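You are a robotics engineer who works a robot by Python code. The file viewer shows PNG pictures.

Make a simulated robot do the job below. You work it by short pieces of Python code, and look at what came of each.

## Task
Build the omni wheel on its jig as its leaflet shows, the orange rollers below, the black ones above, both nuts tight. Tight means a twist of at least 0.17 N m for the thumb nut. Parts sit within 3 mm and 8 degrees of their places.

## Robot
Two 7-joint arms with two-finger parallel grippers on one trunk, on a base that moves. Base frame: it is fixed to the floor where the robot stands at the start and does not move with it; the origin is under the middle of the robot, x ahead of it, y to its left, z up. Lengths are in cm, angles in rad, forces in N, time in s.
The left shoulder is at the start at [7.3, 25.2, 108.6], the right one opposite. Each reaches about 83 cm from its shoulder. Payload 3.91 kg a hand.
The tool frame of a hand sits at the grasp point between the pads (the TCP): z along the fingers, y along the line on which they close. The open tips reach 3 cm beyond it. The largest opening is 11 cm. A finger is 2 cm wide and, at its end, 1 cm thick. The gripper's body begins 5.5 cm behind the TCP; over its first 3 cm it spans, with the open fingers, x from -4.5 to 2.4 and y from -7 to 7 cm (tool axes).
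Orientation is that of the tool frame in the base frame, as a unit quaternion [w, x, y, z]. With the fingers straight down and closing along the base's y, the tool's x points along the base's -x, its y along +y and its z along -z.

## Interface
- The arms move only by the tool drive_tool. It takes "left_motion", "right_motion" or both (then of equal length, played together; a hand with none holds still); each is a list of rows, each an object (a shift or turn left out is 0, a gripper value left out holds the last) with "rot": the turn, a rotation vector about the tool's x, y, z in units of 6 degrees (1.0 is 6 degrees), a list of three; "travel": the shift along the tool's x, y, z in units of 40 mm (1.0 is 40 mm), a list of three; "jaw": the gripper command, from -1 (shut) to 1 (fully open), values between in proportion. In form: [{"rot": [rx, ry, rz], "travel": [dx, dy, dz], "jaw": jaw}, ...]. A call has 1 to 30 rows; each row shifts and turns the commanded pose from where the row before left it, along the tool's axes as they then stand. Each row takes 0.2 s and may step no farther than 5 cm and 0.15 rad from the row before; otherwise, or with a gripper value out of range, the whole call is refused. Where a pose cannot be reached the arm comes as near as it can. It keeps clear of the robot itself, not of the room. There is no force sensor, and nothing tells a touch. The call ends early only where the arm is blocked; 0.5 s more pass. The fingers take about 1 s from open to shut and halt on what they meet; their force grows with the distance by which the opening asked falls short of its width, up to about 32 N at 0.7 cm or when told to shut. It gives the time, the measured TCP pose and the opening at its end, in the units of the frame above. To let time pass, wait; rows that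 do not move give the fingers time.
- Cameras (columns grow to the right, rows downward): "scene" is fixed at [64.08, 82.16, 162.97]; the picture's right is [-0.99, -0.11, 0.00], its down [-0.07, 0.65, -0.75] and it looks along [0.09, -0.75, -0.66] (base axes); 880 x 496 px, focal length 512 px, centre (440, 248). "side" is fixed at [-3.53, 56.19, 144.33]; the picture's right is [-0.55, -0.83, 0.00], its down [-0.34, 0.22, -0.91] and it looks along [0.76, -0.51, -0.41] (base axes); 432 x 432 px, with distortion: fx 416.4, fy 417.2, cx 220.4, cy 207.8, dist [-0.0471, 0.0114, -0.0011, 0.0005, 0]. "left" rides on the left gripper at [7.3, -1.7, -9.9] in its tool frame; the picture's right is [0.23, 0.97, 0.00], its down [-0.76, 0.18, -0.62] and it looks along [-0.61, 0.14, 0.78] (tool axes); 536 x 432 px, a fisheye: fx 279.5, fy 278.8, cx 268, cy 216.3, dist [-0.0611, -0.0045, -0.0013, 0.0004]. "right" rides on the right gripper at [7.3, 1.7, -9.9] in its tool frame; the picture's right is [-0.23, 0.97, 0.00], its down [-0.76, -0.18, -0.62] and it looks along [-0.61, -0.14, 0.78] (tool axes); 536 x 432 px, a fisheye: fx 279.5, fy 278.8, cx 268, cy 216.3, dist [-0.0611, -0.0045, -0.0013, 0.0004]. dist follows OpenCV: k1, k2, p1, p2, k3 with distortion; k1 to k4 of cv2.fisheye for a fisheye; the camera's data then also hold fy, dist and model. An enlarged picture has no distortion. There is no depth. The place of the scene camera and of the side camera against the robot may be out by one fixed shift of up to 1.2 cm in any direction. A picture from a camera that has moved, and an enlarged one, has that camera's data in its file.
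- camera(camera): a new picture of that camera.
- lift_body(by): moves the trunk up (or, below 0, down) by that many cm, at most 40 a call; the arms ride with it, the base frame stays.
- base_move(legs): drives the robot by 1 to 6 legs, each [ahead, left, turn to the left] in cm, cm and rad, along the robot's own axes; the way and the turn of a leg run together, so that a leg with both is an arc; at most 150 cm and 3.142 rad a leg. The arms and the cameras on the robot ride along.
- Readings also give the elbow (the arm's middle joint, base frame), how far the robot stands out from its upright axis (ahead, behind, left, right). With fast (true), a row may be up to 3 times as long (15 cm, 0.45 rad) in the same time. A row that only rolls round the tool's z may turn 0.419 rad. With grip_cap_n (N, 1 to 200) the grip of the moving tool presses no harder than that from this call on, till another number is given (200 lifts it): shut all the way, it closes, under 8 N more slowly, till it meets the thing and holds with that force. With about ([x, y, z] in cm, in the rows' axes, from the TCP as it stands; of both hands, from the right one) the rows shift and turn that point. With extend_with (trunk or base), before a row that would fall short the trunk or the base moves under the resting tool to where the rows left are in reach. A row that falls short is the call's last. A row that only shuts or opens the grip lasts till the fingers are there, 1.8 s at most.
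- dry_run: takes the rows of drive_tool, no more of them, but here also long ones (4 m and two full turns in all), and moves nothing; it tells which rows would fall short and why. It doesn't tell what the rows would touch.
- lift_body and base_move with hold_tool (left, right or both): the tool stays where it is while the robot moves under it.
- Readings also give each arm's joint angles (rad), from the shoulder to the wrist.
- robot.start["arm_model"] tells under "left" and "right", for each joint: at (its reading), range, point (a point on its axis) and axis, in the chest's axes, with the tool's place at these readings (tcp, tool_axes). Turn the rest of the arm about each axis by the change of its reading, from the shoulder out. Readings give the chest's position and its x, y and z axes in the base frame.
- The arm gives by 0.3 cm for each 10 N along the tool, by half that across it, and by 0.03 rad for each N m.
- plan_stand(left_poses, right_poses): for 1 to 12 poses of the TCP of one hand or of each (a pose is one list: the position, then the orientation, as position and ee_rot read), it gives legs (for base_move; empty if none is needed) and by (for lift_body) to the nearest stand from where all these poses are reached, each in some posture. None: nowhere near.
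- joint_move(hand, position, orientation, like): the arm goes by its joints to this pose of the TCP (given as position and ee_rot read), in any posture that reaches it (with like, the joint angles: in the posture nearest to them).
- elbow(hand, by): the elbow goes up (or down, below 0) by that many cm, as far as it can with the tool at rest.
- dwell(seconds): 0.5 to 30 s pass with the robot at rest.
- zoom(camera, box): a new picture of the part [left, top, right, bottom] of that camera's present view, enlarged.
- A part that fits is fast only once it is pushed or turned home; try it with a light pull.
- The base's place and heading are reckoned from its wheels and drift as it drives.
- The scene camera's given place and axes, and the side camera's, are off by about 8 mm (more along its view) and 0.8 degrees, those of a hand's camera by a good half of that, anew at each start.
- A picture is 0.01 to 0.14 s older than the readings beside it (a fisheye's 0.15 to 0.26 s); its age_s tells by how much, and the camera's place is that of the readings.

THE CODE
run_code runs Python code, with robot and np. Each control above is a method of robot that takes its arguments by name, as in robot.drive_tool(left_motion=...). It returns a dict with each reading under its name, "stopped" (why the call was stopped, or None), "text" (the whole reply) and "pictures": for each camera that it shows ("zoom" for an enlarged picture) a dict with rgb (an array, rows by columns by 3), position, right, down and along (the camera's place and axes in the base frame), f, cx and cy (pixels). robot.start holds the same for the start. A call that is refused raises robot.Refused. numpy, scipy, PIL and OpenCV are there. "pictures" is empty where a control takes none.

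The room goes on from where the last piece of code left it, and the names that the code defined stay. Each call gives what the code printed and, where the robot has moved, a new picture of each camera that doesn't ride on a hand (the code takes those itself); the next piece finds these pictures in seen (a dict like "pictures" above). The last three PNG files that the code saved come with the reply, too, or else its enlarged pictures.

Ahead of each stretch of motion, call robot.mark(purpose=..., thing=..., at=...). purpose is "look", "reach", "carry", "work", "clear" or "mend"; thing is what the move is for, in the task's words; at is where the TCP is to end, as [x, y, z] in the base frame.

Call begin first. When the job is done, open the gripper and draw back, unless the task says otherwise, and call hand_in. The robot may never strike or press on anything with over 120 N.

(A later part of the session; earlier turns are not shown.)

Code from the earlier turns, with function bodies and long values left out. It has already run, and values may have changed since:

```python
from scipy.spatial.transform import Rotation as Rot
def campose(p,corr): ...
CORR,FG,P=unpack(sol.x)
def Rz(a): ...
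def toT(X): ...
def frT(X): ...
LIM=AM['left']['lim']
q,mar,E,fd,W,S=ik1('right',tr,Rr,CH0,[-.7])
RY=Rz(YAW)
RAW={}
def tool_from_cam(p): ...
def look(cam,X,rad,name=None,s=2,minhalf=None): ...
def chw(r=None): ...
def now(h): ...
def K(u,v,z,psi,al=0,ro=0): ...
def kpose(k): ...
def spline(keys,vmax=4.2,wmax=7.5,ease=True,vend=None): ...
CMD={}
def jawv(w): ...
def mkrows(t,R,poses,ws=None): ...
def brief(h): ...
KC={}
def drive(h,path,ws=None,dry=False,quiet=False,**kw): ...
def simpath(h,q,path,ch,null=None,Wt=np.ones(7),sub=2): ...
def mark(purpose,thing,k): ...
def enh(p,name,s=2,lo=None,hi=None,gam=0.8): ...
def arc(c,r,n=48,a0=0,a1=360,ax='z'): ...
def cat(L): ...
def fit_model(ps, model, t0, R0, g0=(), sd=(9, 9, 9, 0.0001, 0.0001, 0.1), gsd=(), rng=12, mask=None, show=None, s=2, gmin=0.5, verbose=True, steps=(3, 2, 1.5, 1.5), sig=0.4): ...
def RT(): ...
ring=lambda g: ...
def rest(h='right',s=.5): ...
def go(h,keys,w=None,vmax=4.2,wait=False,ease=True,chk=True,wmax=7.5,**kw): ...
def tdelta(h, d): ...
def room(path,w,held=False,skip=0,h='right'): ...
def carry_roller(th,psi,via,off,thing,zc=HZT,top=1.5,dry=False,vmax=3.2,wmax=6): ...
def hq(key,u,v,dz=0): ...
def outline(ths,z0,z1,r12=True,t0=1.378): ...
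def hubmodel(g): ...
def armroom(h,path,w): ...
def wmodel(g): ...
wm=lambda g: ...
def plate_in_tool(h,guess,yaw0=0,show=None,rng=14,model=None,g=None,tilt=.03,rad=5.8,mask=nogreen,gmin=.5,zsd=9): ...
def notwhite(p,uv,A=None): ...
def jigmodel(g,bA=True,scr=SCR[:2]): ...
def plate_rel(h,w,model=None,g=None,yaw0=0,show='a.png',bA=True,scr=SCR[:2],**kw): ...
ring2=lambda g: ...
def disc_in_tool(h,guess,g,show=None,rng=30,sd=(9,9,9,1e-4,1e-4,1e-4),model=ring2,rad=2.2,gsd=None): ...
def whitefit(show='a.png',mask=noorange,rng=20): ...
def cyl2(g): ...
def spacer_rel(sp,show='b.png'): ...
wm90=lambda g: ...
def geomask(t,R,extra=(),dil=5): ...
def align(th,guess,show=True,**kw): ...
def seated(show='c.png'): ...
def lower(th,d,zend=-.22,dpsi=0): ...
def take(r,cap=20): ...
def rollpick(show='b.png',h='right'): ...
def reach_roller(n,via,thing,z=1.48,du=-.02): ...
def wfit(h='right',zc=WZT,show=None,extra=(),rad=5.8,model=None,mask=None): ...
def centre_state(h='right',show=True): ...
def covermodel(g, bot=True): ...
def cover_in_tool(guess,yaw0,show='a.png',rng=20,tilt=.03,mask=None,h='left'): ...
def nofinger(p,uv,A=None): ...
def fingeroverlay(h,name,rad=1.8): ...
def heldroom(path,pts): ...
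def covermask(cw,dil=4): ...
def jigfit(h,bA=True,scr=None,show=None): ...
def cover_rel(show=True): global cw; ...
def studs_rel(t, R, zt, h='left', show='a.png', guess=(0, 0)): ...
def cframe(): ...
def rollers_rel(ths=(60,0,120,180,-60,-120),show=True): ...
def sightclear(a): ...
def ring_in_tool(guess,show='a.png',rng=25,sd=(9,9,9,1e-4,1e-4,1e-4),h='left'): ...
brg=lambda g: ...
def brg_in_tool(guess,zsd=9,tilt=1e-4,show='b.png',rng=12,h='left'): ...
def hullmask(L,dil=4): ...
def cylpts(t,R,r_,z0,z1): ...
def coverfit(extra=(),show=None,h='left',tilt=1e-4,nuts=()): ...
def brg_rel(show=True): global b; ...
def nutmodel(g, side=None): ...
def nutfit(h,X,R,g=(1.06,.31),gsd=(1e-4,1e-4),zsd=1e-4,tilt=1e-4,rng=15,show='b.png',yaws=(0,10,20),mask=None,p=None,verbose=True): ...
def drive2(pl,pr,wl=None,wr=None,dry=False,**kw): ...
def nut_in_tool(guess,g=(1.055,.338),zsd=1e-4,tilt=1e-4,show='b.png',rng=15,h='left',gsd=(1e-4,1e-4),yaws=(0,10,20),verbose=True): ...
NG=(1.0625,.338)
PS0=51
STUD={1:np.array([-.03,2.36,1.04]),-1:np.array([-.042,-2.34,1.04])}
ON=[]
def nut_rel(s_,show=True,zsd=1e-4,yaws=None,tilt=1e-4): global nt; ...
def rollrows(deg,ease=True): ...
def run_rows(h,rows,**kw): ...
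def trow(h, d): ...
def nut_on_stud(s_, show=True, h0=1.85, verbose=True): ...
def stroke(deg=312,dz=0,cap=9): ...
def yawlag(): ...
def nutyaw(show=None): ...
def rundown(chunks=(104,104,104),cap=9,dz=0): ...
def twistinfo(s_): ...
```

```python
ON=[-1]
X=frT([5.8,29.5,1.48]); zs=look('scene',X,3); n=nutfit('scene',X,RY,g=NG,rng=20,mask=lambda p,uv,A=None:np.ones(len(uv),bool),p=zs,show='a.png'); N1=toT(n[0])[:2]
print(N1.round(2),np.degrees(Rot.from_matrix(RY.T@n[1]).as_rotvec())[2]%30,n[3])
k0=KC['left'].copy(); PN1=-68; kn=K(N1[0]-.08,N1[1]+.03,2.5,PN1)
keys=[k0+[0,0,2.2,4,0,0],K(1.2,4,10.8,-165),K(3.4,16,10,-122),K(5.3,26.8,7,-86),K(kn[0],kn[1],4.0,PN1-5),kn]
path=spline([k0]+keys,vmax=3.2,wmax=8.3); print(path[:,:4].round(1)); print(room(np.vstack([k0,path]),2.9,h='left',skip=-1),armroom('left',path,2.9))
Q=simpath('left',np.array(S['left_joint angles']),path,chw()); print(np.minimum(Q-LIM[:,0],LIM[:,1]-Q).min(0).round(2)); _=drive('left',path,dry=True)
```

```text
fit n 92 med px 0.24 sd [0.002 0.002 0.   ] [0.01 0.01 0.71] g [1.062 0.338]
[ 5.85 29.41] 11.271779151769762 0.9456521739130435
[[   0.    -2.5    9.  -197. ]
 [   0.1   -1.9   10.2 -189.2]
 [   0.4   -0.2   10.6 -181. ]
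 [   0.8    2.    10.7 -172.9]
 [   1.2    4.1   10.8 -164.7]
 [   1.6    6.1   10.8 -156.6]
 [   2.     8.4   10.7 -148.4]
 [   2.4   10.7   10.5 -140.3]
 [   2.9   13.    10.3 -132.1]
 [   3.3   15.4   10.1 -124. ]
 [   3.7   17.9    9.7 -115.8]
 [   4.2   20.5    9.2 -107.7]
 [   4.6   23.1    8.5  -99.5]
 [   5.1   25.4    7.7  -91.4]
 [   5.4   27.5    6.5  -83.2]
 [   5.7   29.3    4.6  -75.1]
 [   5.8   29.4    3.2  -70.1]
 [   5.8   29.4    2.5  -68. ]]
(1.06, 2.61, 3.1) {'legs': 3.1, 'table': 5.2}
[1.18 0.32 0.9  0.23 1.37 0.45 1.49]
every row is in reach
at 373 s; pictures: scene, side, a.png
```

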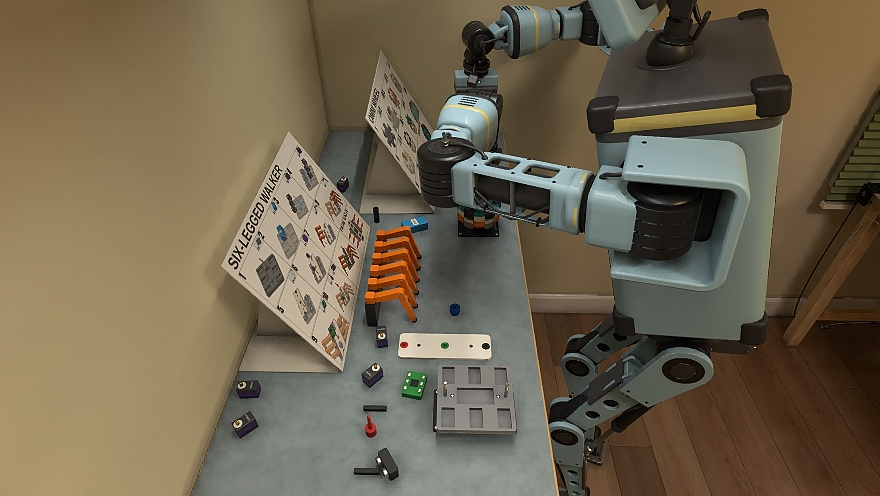

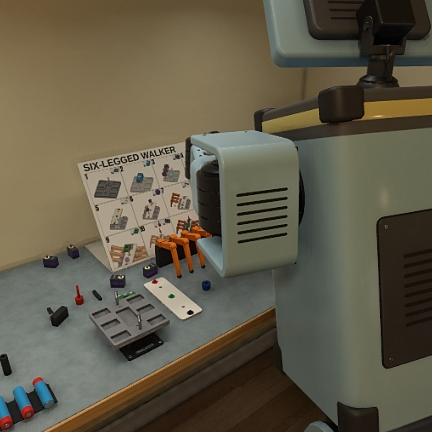

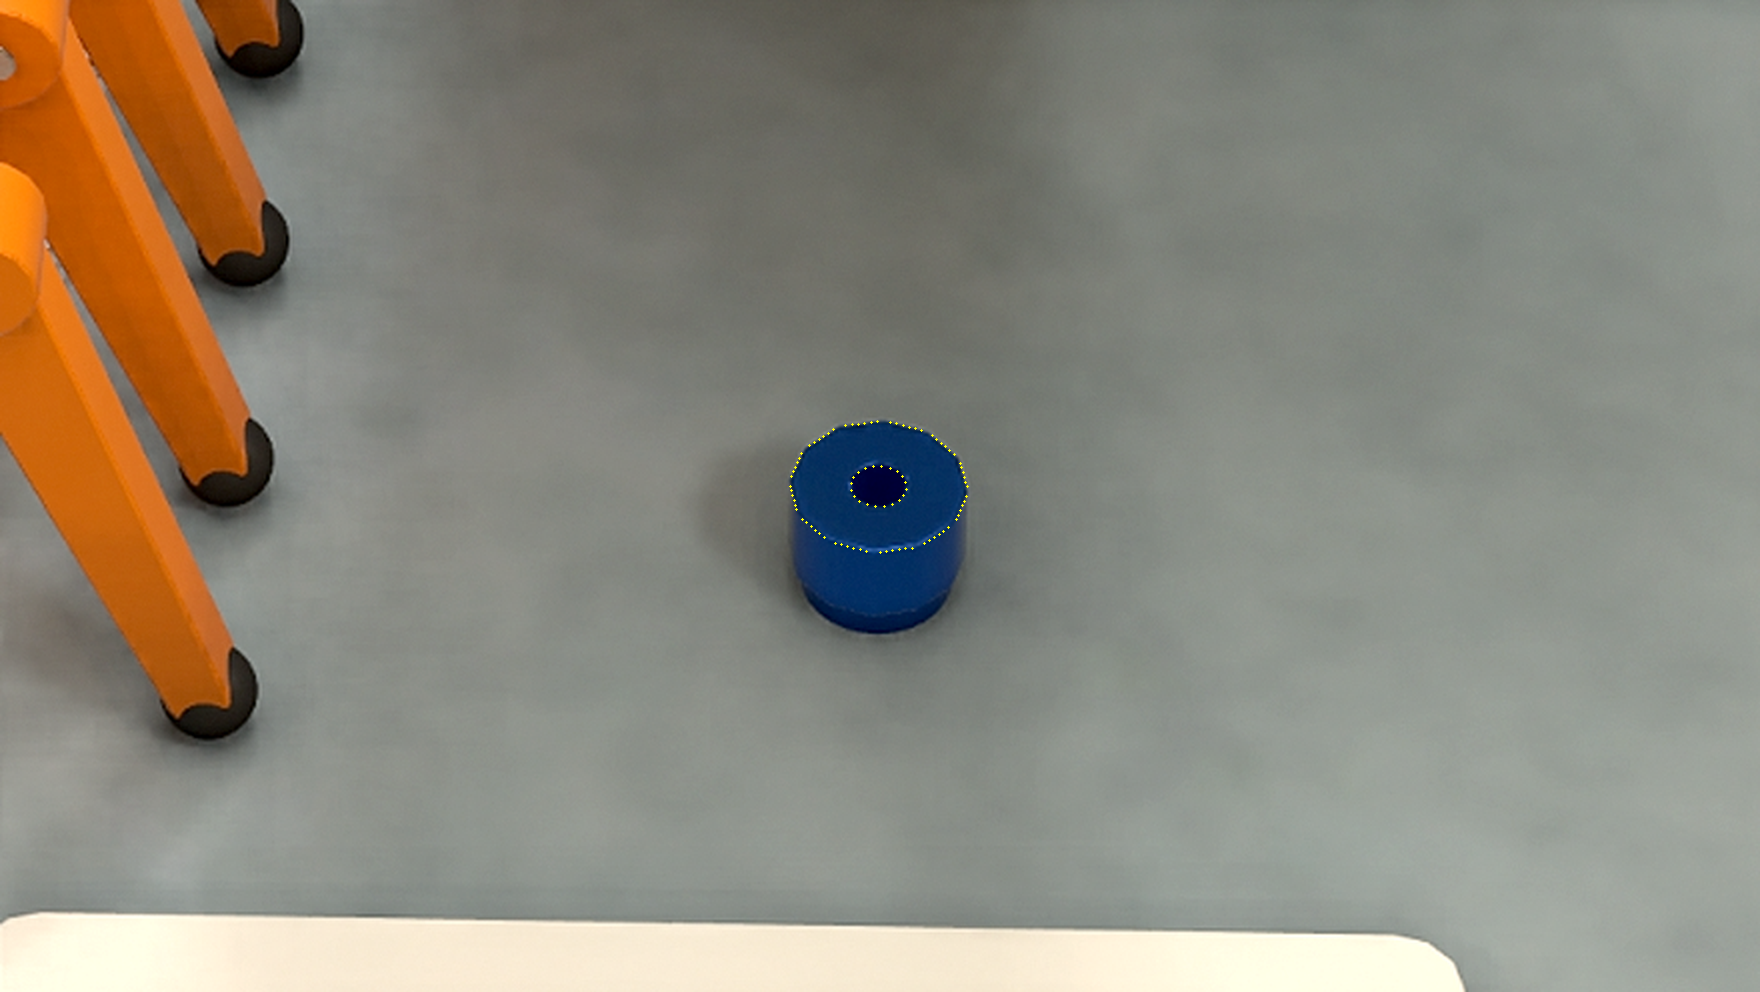

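```python
PN1=-71; kn[3]=PN1; keys[-1]=kn; keys[-2]=K(kn[0],kn[1],4.0,PN1-5); keys[-3][3]=-88
mark('reach','thumb nut',kn-[0,0,2.1,0,0,0]); go('left',keys,wait=True,vmax=3.2,wmax=8.3)
nt=nut_in_tool([0,0,4.05],g=NG,zsd=.2)
```

```text
t=377.5 stopped=None k=[  5.69  29.35   2.32 -71.12   0.08   0.03] w=2.93 sw=90 q=[ 1.57  0.91 -1.66  2.26  1.22 -1.44  0.49] chest=[ 34.3   0.8 122.3] err=[-0.07 -0.1  -0.18] [ 0.07  0.05 -0.12]
  fit n 17 med px 0.27 sd [0.006 0.008 0.018] [0.01 0.01 0.6 ] g [1.063 0.338]
nut in tool [-0.111  0.086  4.15 ] tilt [0. 0.] yaw -10.6 score 0.23 table [ 5.77 29.21  1.16]
at 378 s; pictures: scene, side, b.png
```

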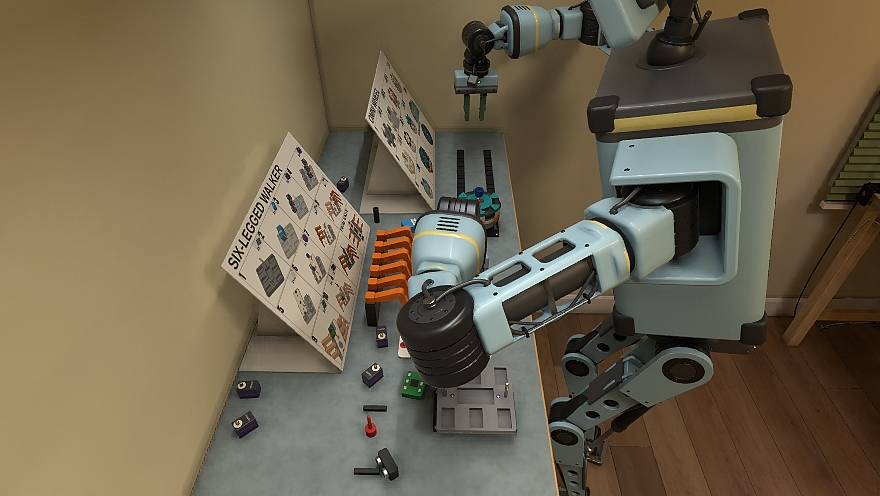

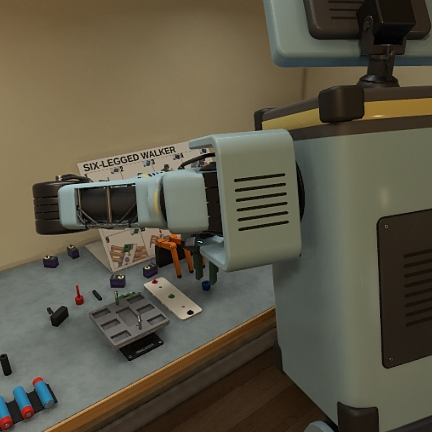

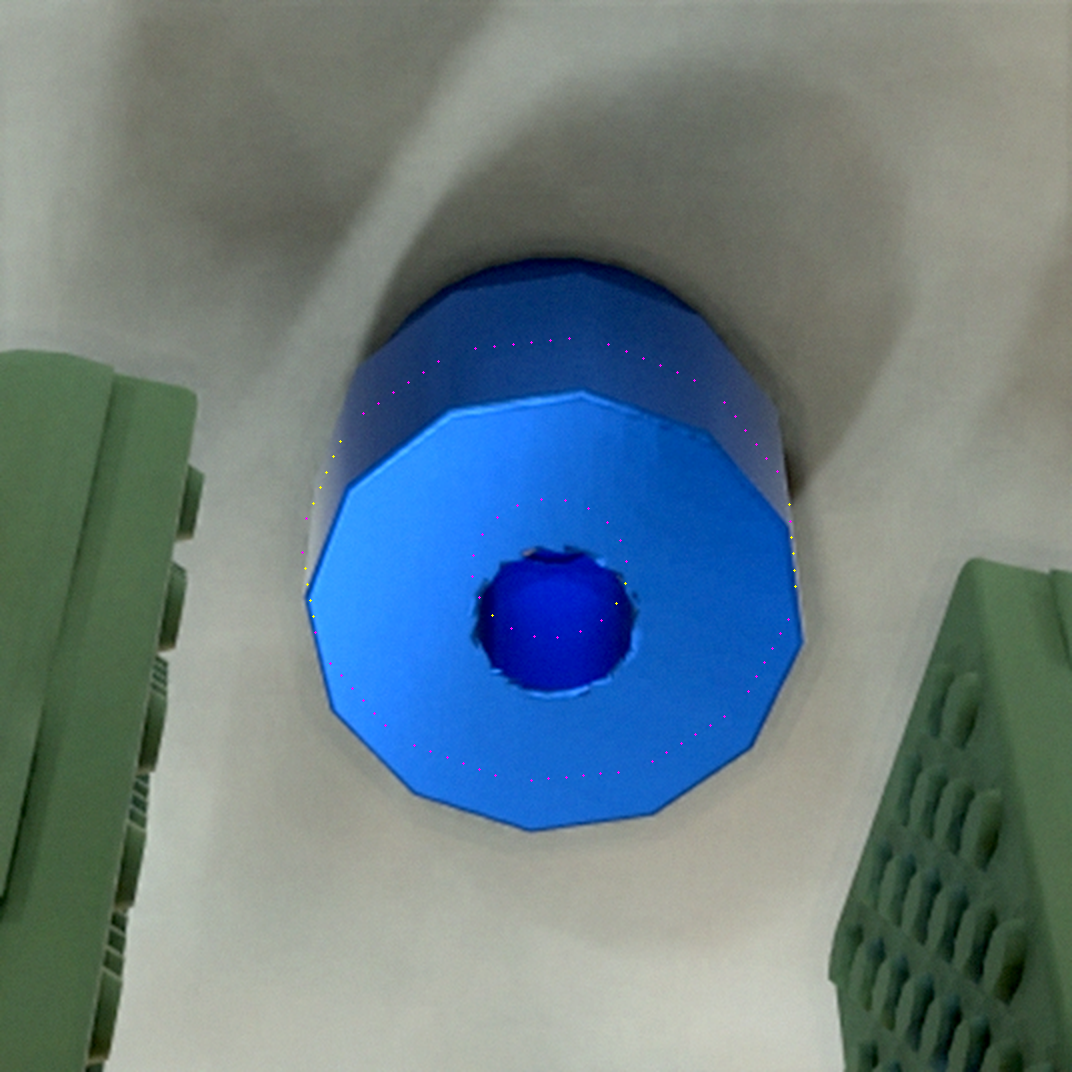

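```python
nt=nut_in_tool([-.3,.1,3.95],g=NG,zsd=.2,rng=20,yaws=(-8,))
nt=nut_in_tool(nt[0],g=NG,zsd=9,rng=5,yaws=(nt[1],))
```

```text
fit n 84 med px 0.21 sd [0.003 0.004 0.008] [0.01 0.01 0.25] g [1.062 0.338]
nut in tool [-0.305  0.16   4.048] tilt [-0. -0.] yaw -7.8 score 0.64 table [ 5.9  29.05  1.26]
  fit n 85 med px 0.26 sd [0.003 0.004 0.008] [0.01 0.01 0.25] g [1.062 0.338]
nut in tool [-0.317  0.16   4.074] tilt [-0. -0.] yaw -7.8 score 0.62 table [ 5.91 29.04  1.23]
at 378 s; pictures: b.png
```

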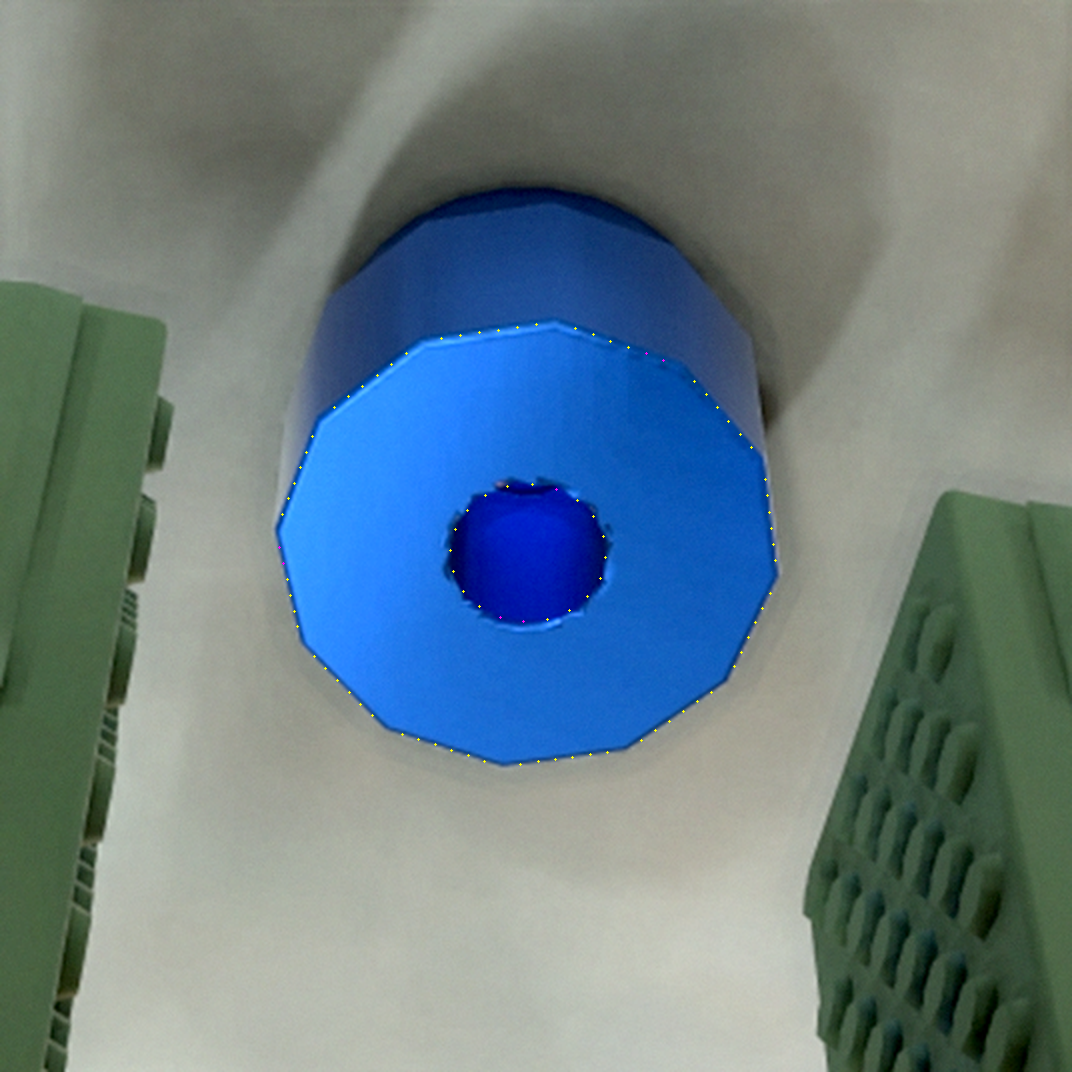

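```python
k0=KC['left'].copy(); d=tdelta('left',[-.21,.13,0]); dz=np.array([0,0,-2.0])
drive('left',np.array([k0+np.r_[d*f+dz*g,0,0,0] for f,g in((.9,.35),(1,.75),(1,1))]),quiet=True); rest('left'); brief('left')
nt=nut_in_tool([0,0,1.95],g=NG,zsd=9,yaws=(-8,),rng=20)
```

```text
t=379.0 stopped=None k=[  5.96  29.13   0.49 -71.2    0.1   -0.  ] w=2.93 sw=90 q=[ 1.53  0.9  -1.68  2.22  1.18 -1.41  0.47] chest=[ 34.3   0.8 122.3] err=[ 0.01 -0.15 -0.01] [ 0.1   0.03 -0.2 ]
  fit n 80 med px 0.29 sd [0.003 0.003 0.006] [0.01 0.01 0.23] g [1.062 0.338]
nut in tool [ 0.065 -0.124  2.019] tilt [ 0. -0.] yaw -7.7 score 0.65 table [ 5.82 29.08  1.46]
at 379 s; pictures: scene, side, b.png
```

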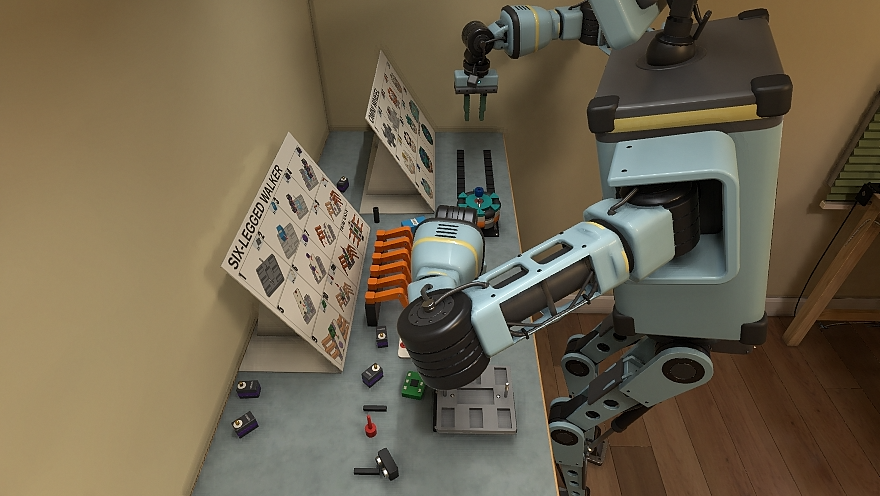

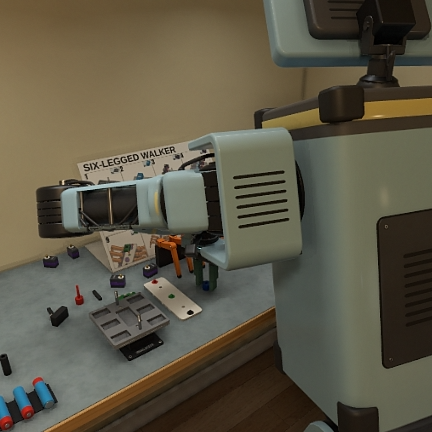

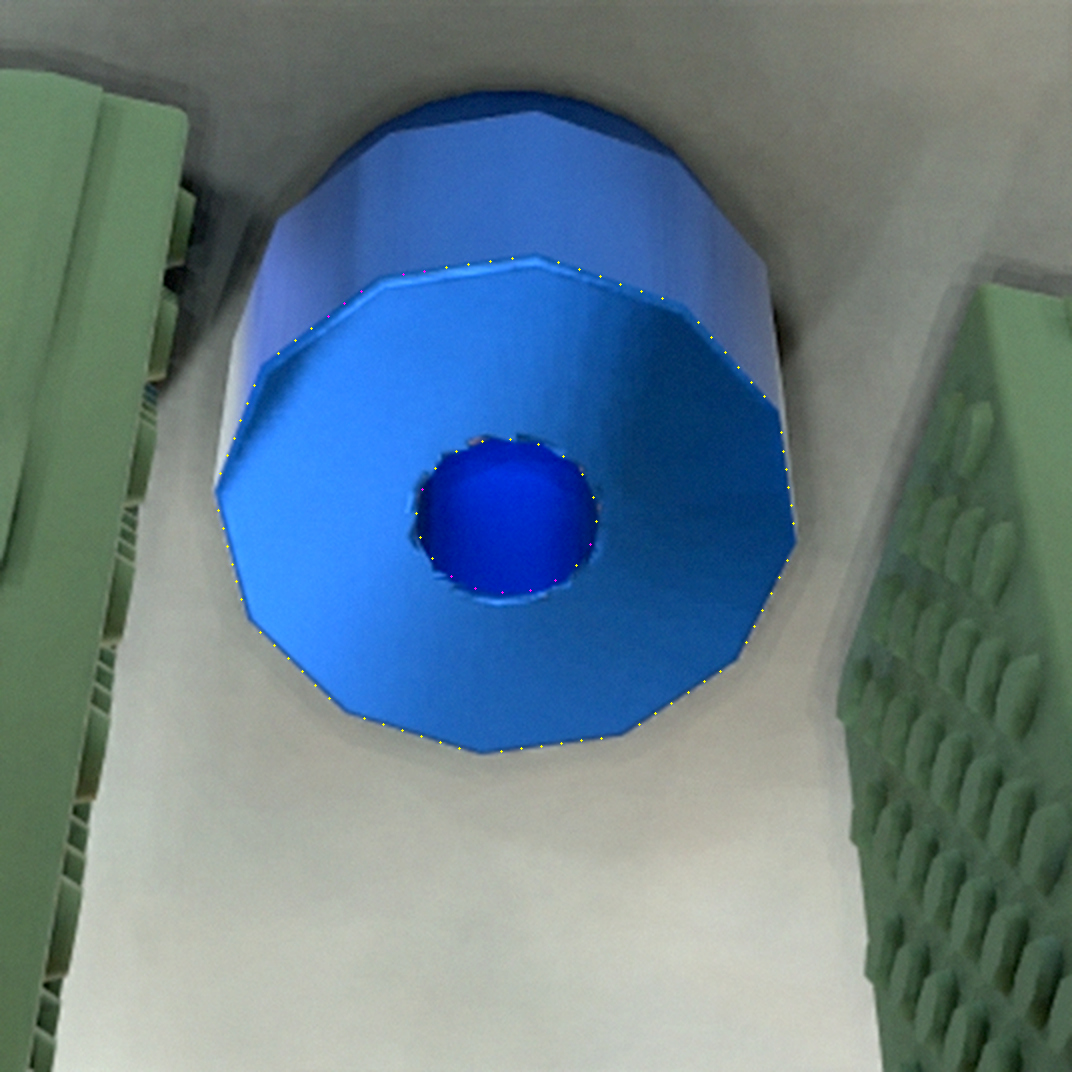

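```python
run_rows('left',[dict(travel=[.03/4,-.05/4,.03/4]),dict(jaw=-1)],grip_cap_n=15); rest('left'); brief('left')
nt=nut_in_tool([0,0,1.98],g=NG,zsd=1e-4,yaws=(-8,0,8),rng=12)
k0=KC['left'].copy(); ks=K(-.02,2.27,8.95,PS0)
keys=[k0+[0,-.2,3,3,0,0],K(4.6,24,7,-42),K(2,12,10,10),K(.1,3.2,10.1,45),ks]
path=spline([k0]+keys,vmax=3.2,wmax=8.3); print(path[:,:4].round(1)); print(room(np.vstack([k0,path]),2.1,h='left',skip=-1),armroom('left',path,2.1))
Q=simpath('left',np.array(S['left_joint angles']),path,chw()); print(np.minimum(Q-LIM[:,0],LIM[:,1]-Q).min(0).round(2))
rows=mkrows(*CMD['left'],[kpose(k) for k in path]); rows+=[dict(rot=[0,0,4.0])]*min(13,30-len(rows)); print(len(path),robot.dry_run(left_motion=rows)['text'])
```

```text
t=380.7 stopped=None k=[  5.92  29.1    0.45 -70.79   0.09   0.02] w=2.08 sw=90 q=[ 1.53  0.9  -1.68  2.22  1.18 -1.41  0.48] chest=[ 34.3   0.8 122.3] err=[ 0.03 -0.2  -0.02] [0.07 0.05 0.21]
  fit n 48 med px 0.29 sd [0.001 0.001 0.   ] [0.01 0.01 0.36] g [1.062 0.338]
nut in tool [ 0.073 -0.006  1.98 ] tilt [0. 0.] yaw -6.0 score 0.48 table [ 5.83 29.07  1.51]
[[  5.9  29.3   1.9 -70. ]
 [  5.8  28.5   4.6 -63.8]
 [  5.4  26.9   5.8 -55.5]
 [  4.9  25.1   6.6 -47.2]
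 [  4.4  23.4   7.3 -38.9]
 [  4.   21.5   7.9 -30.7]
 [  3.6  19.7   8.6 -22.4]
 [  3.2  17.8   9.1 -14.1]
 [  2.8  15.8   9.6  -5.8]
 [  2.4  13.8   9.9   2.5]
 [  2.   11.8  10.   10.8]
 [  1.5   9.6  10.   19.1]
 [  0.9   7.4  10.1  27.4]
 [  0.5   5.2  10.1  35.7]
 [  0.1   3.4  10.1  43.9]
 [  0.    2.6   9.5  48.9]
 [ -0.    2.3   9.   51. ]]
(1.11, 2.2, 2.59) {'legs': 4.5}
[1.35 0.45 0.9  0.24 1.49 0.29 0.16]
17 every row is in reach
at 381 s; pictures: scene, side, b.png
```

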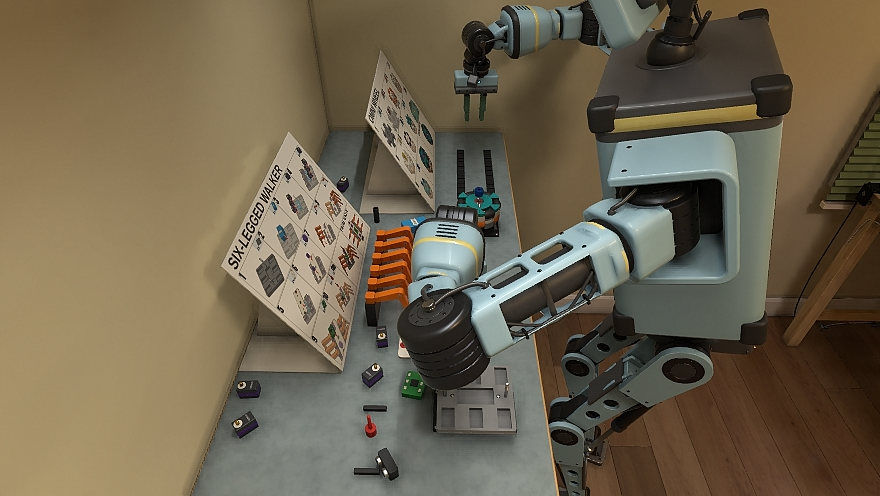

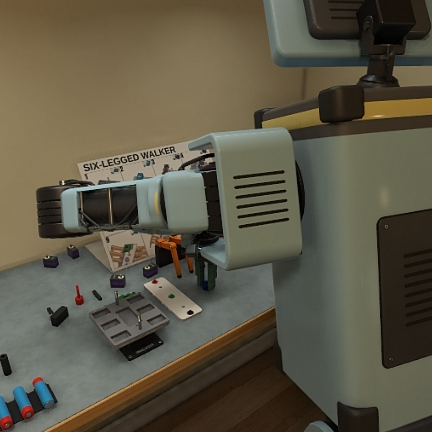

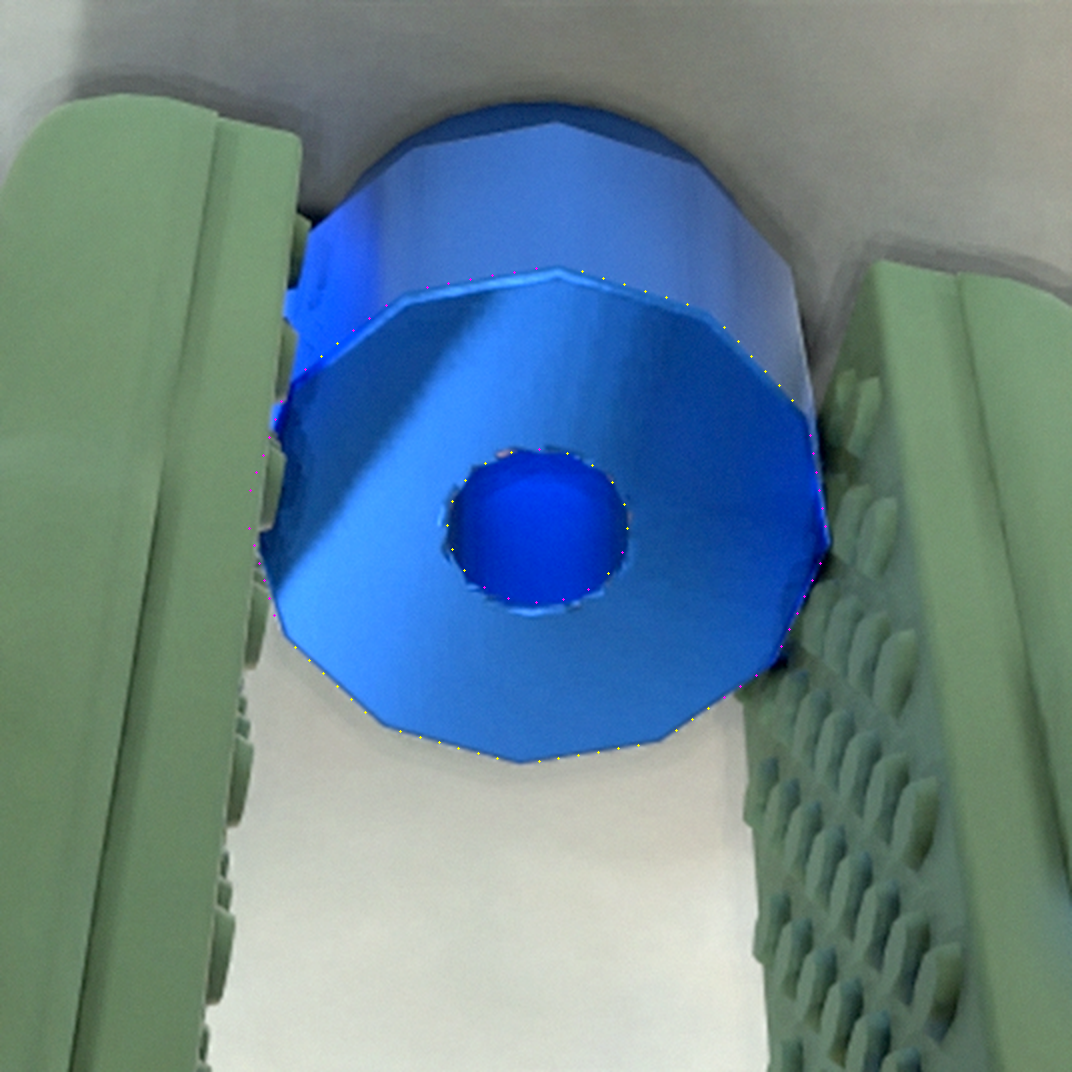

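```python
ks[:2]=[.04,2.29]; keys[-1]=ks
mark('carry','thumb nut',ks-[0,0,1.1,0,0,0]); go('left',keys,wait=True,vmax=3.2,wmax=8.3)
xn=nut_rel(1,yaws=(-14,-6,2,10))
```

```text
t=385.1 stopped=None k=[ 0.07  2.03  8.92 51.07  0.16 -0.02] w=2.01 sw=106 q=[ 1.59  0.04 -1.45  1.68  1.3  -1.7   2.84] chest=[ 34.3   0.7 122.3] err=[ 0.03 -0.25 -0.03] [-0.11  0.12  0.07]
  fit n 48 med px 0.41 sd [0.001 0.001 0.   ] [0.01 0.01 0.37] g [1.062 0.338]
nut in tool [ 0.082 -0.015  1.98 ] tilt [-0.  0.] yaw 8.7 score 0.46 table [0.04 1.97 9.94]
  fit n 240 med px 0.2 sd [0.001 0.001 0.004] [0.01 0.01 0.02] g [0.359 1.149]
nut bottom rel stud tip [-0.148 -0.029  0.319] | tool axis rel stud [-0.107  0.046] tips above cover 1.97 cover [ 0.19 -0.37  6.98]
at 385 s; pictures: scene, side, b.png, a.png
```

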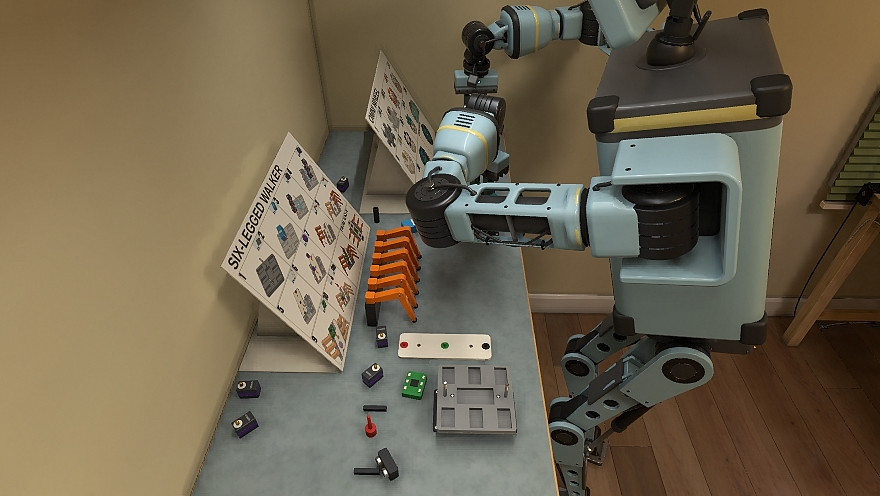

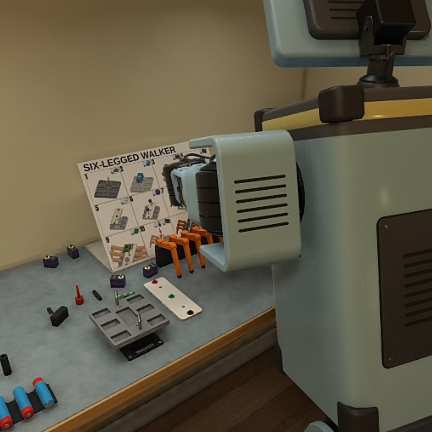

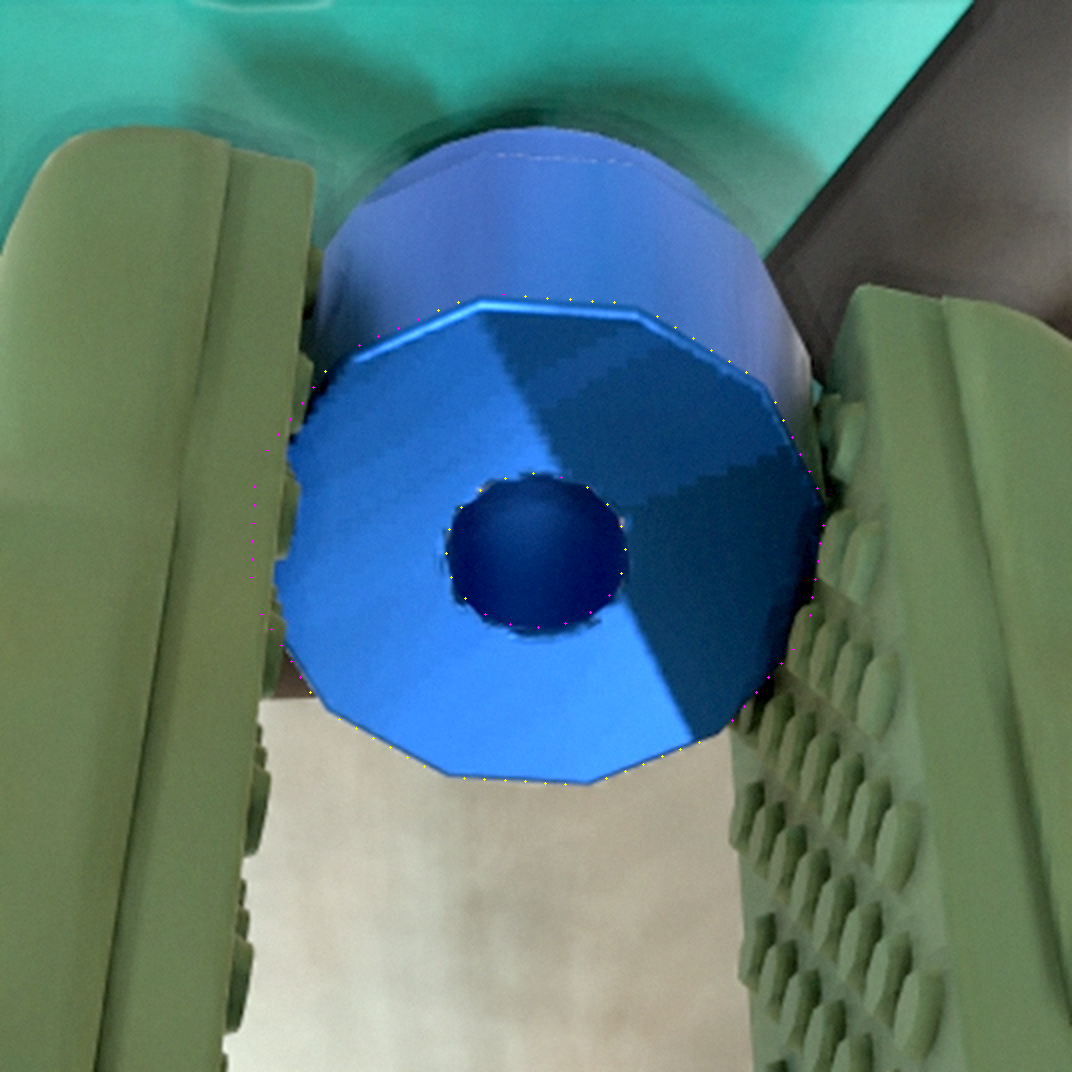

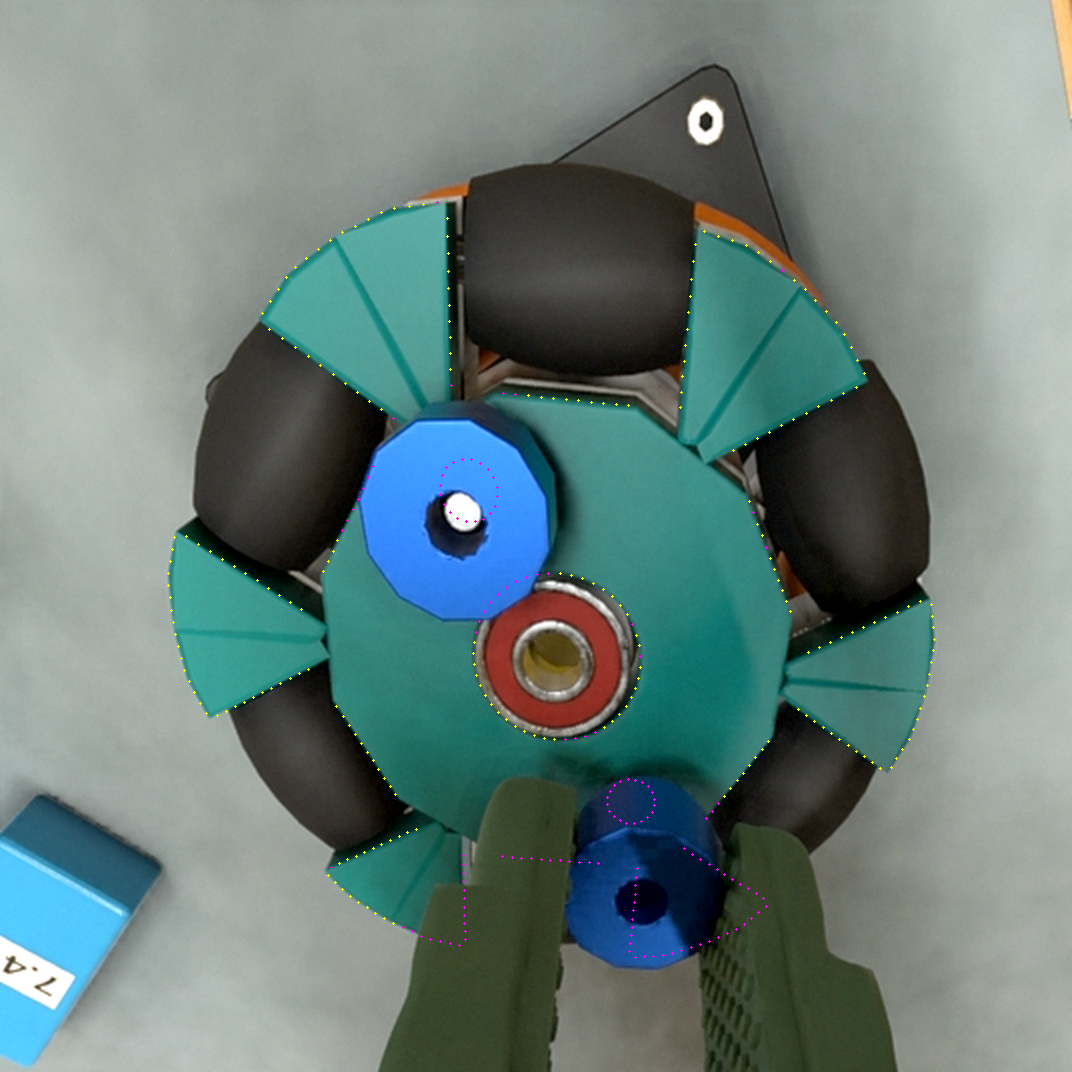

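```python
t,R=xn[1],xn[2]; X=t+R@STUD[-1]; q=look('left',X,.7)
a,_,ga=fit_model(q,lambda g:arc([0,0,0],g[0],32),X,R,[.196],sd=(9,9,1e-4,1e-4,1e-4,1e-4),gsd=[1e-4],rng=14,show='a.png',s=1.2,steps=(4,3,2),gmin=.5)
far=(a-t)@R; print('far stud rel cover',far.round(3),'cover yaw',np.degrees(Rot.from_matrix(RT().T@R).as_rotvec())[2].round(2))
near=(a+RT()@[0,4.7,0]-t)@R; print('near stud rel cover',near.round(3))
def nutmodel2(g,o):
    A,D=nutmodel(g); az=np.degrees(np.arctan2(o[1],o[0])); return cat([(A,D),arc([0,0,-1.6],g[2],30,az-40,az+40)])
now('left'); tt,RR=tool_from_cam(RAW['left'][1]); p=look('left',nt[2],1.9); o=(campose(p,CORR)[0]-nt[2])@nt[3]
t2,R2,g2=fit_model(p,lambda g:nutmodel2(g,o),nt[2],nt[3],[*NG,.98],sd=(9,9,1e-4,1e-4,1e-4,.1),gsd=[1e-4,1e-4,.2],rng=0,mask=nofinger,steps=(12,8,4,2),gmin=.15,show='b.png')
```

```text
fit n 32 med px 0.4 sd [0.001 0.001 0.   ] [0.01 0.01 0.01] g [0.196]
far stud rel cover [-0.044 -2.323  1.04 ] cover yaw -0.49
near stud rel cover [-0.084  2.377  1.04 ]
  fit n 76 med px 0.36 sd [0.001 0.001 0.   ] [0.01 0.01 0.39] g [1.062 0.338 0.956]
at 385 s; pictures: a.png, b.png
```

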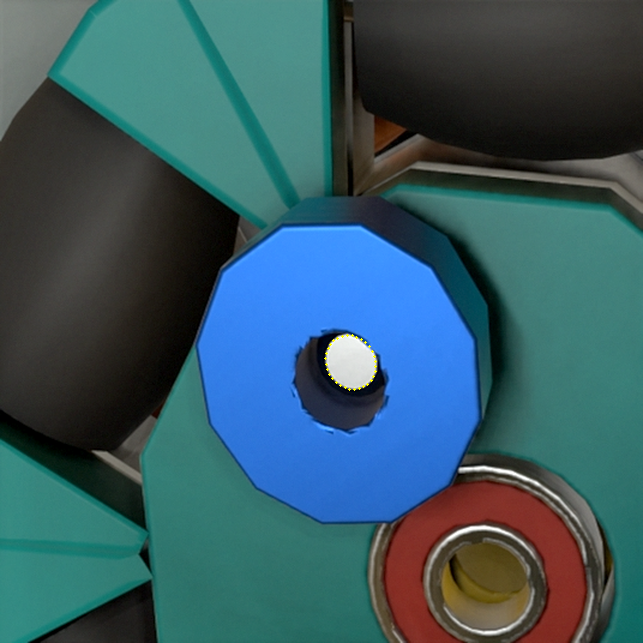

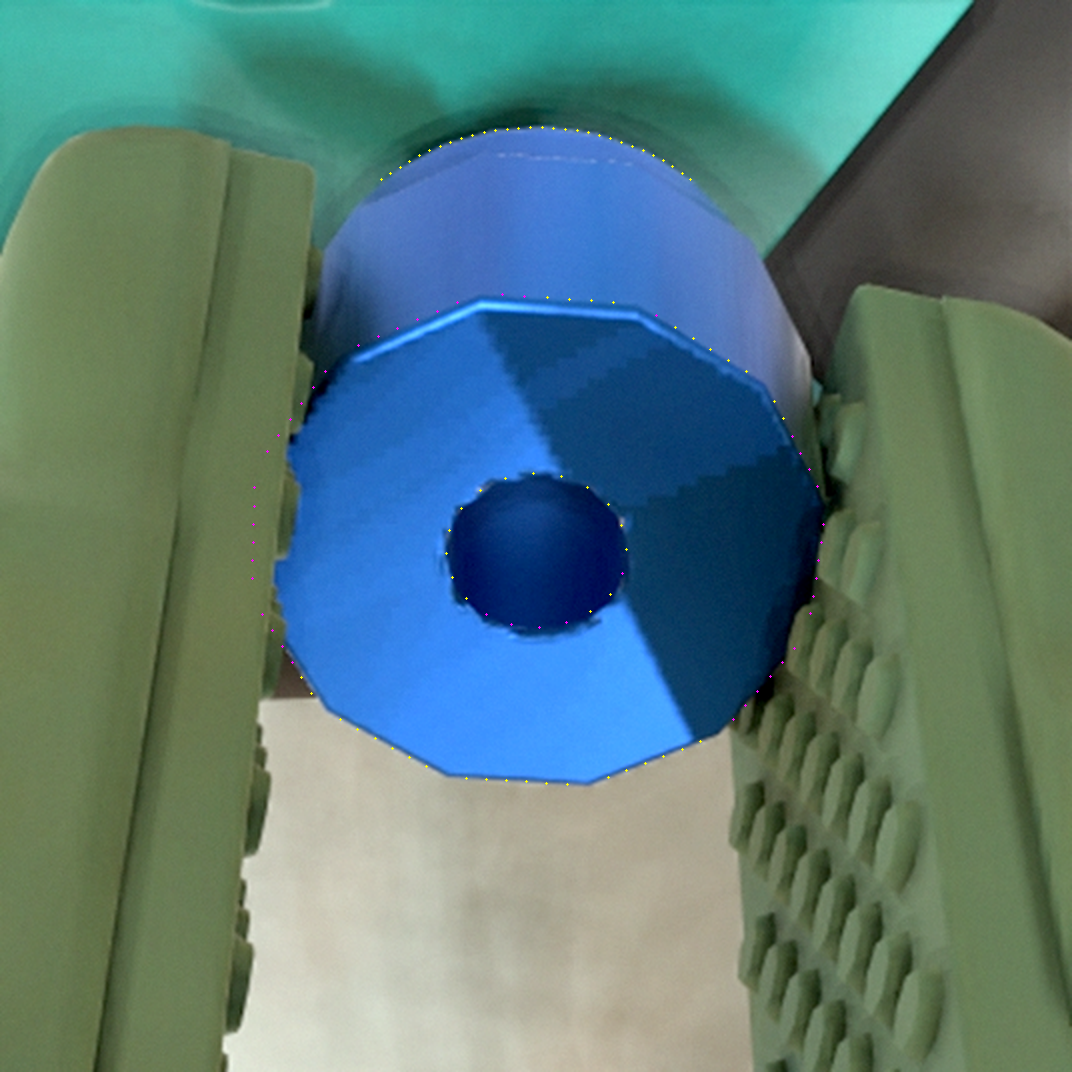

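```python
STUD[1]=np.array([-.06,2.375,1.04]); STUD[-1]=np.array([-.044,-2.323,1.04]); k0=KC['left'].copy()
mark('work','thumb nut',k0+[.06,0,-1.0,0,0,0])
drive('left',np.array([k0+[.06,0,z,0,0,0] for z in(-.12,-.26,-.42,-.58)]),quiet=True); rest('left'); brief('left'); xn=nut_rel(1,yaws=(8,),show=False)
p=look('left',nt[2],1.9); enh(p,'b.png',1.4)
```

```text
t=386.5 stopped=None k=[ 0.06  2.03  8.37 51.04  0.14 -0.05] w=2.01 sw=106 q=[ 1.58  0.04 -1.46  1.68  1.29 -1.7   2.84] chest=[ 34.3   0.8 122.3] err=[-0.03 -0.25  0.  ] [-0.08  0.13  0.04]
  fit n 39 med px 0.3 sd [0.001 0.001 0.   ] [0.01 0.01 0.41] g [1.062 0.338]
nut in tool [ 0.078 -0.012  1.98 ] tilt [-0. -0.] yaw 8.5 score 0.37 table [-0.02  1.9   9.32]
  fit n 238 med px 0.24 sd [0.001 0.001 0.004] [0.01 0.01 0.02] g [0.359 1.149]
nut bottom rel stud tip [-0.01  -0.066 -0.187] | tool axis rel stud [0.031 0.004] tips above cover 1.46 cover [ 0.02 -0.42  6.87]
at 387 s; pictures: scene, side, b.png
```

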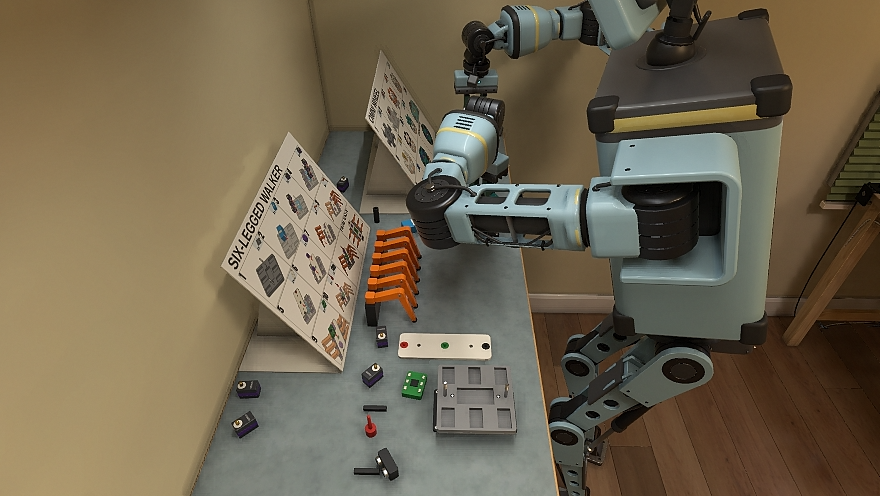

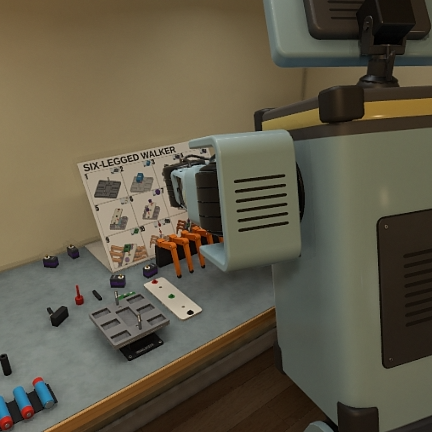

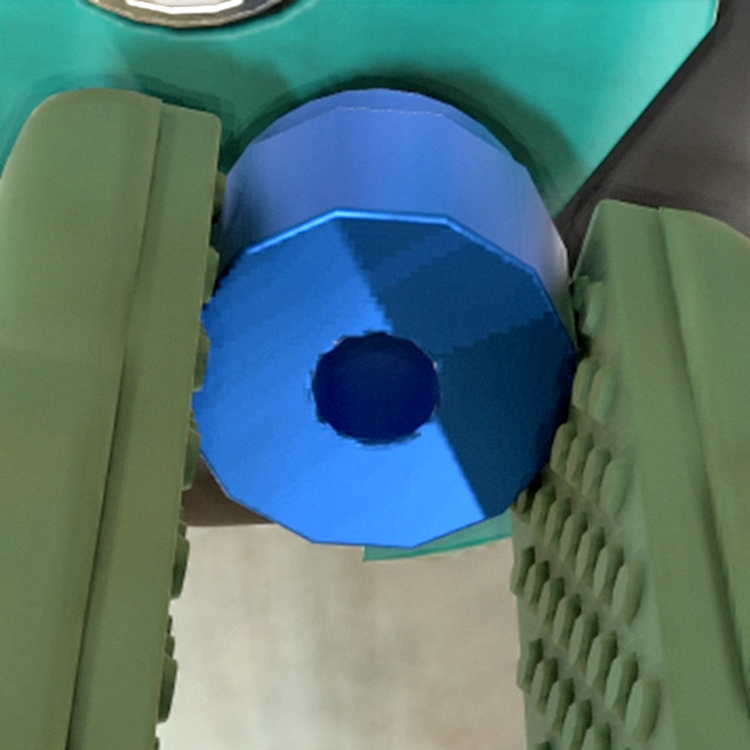

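```python
k0=KC['left'].copy()
drive('left',np.array([k0+[0,.01,z,0,0,0] for z in(-.2,-.4,-.56)]),quiet=True); rest('left'); brief('left'); xn=nut_rel(1,yaws=(8,),show=False)
p=look('left',nt[2],1.9); enh(p,'b.png',1.4)
```

```text
t=387.8 stopped=None k=[ 0.14  2.    7.95 51.11  0.09 -0.02] w=2.01 sw=106 q=[ 1.57  0.04 -1.46  1.67  1.29 -1.69  2.83] chest=[ 34.3   0.8 122.2] err=[ 0.04 -0.29  0.14] [-0.05  0.07  0.11]
  fit n 41 med px 0.35 sd [0.001 0.001 0.   ] [0.01 0.01 0.39] g [1.062 0.338]
nut in tool [ 0.08  -0.009  1.98 ] tilt [-0. -0.] yaw 9.2 score 0.38 table [0.01 1.92 8.94]
  fit n 243 med px 0.22 sd [0.001 0.001 0.004] [0.01 0.01 0.02] g [0.359 1.149]
nut bottom rel stud tip [ 0.027 -0.02  -0.562] | tool axis rel stud [0.071 0.049] tips above cover 1.09 cover [ 0.05 -0.44  6.86]
at 388 s; pictures: scene, side, b.png
```

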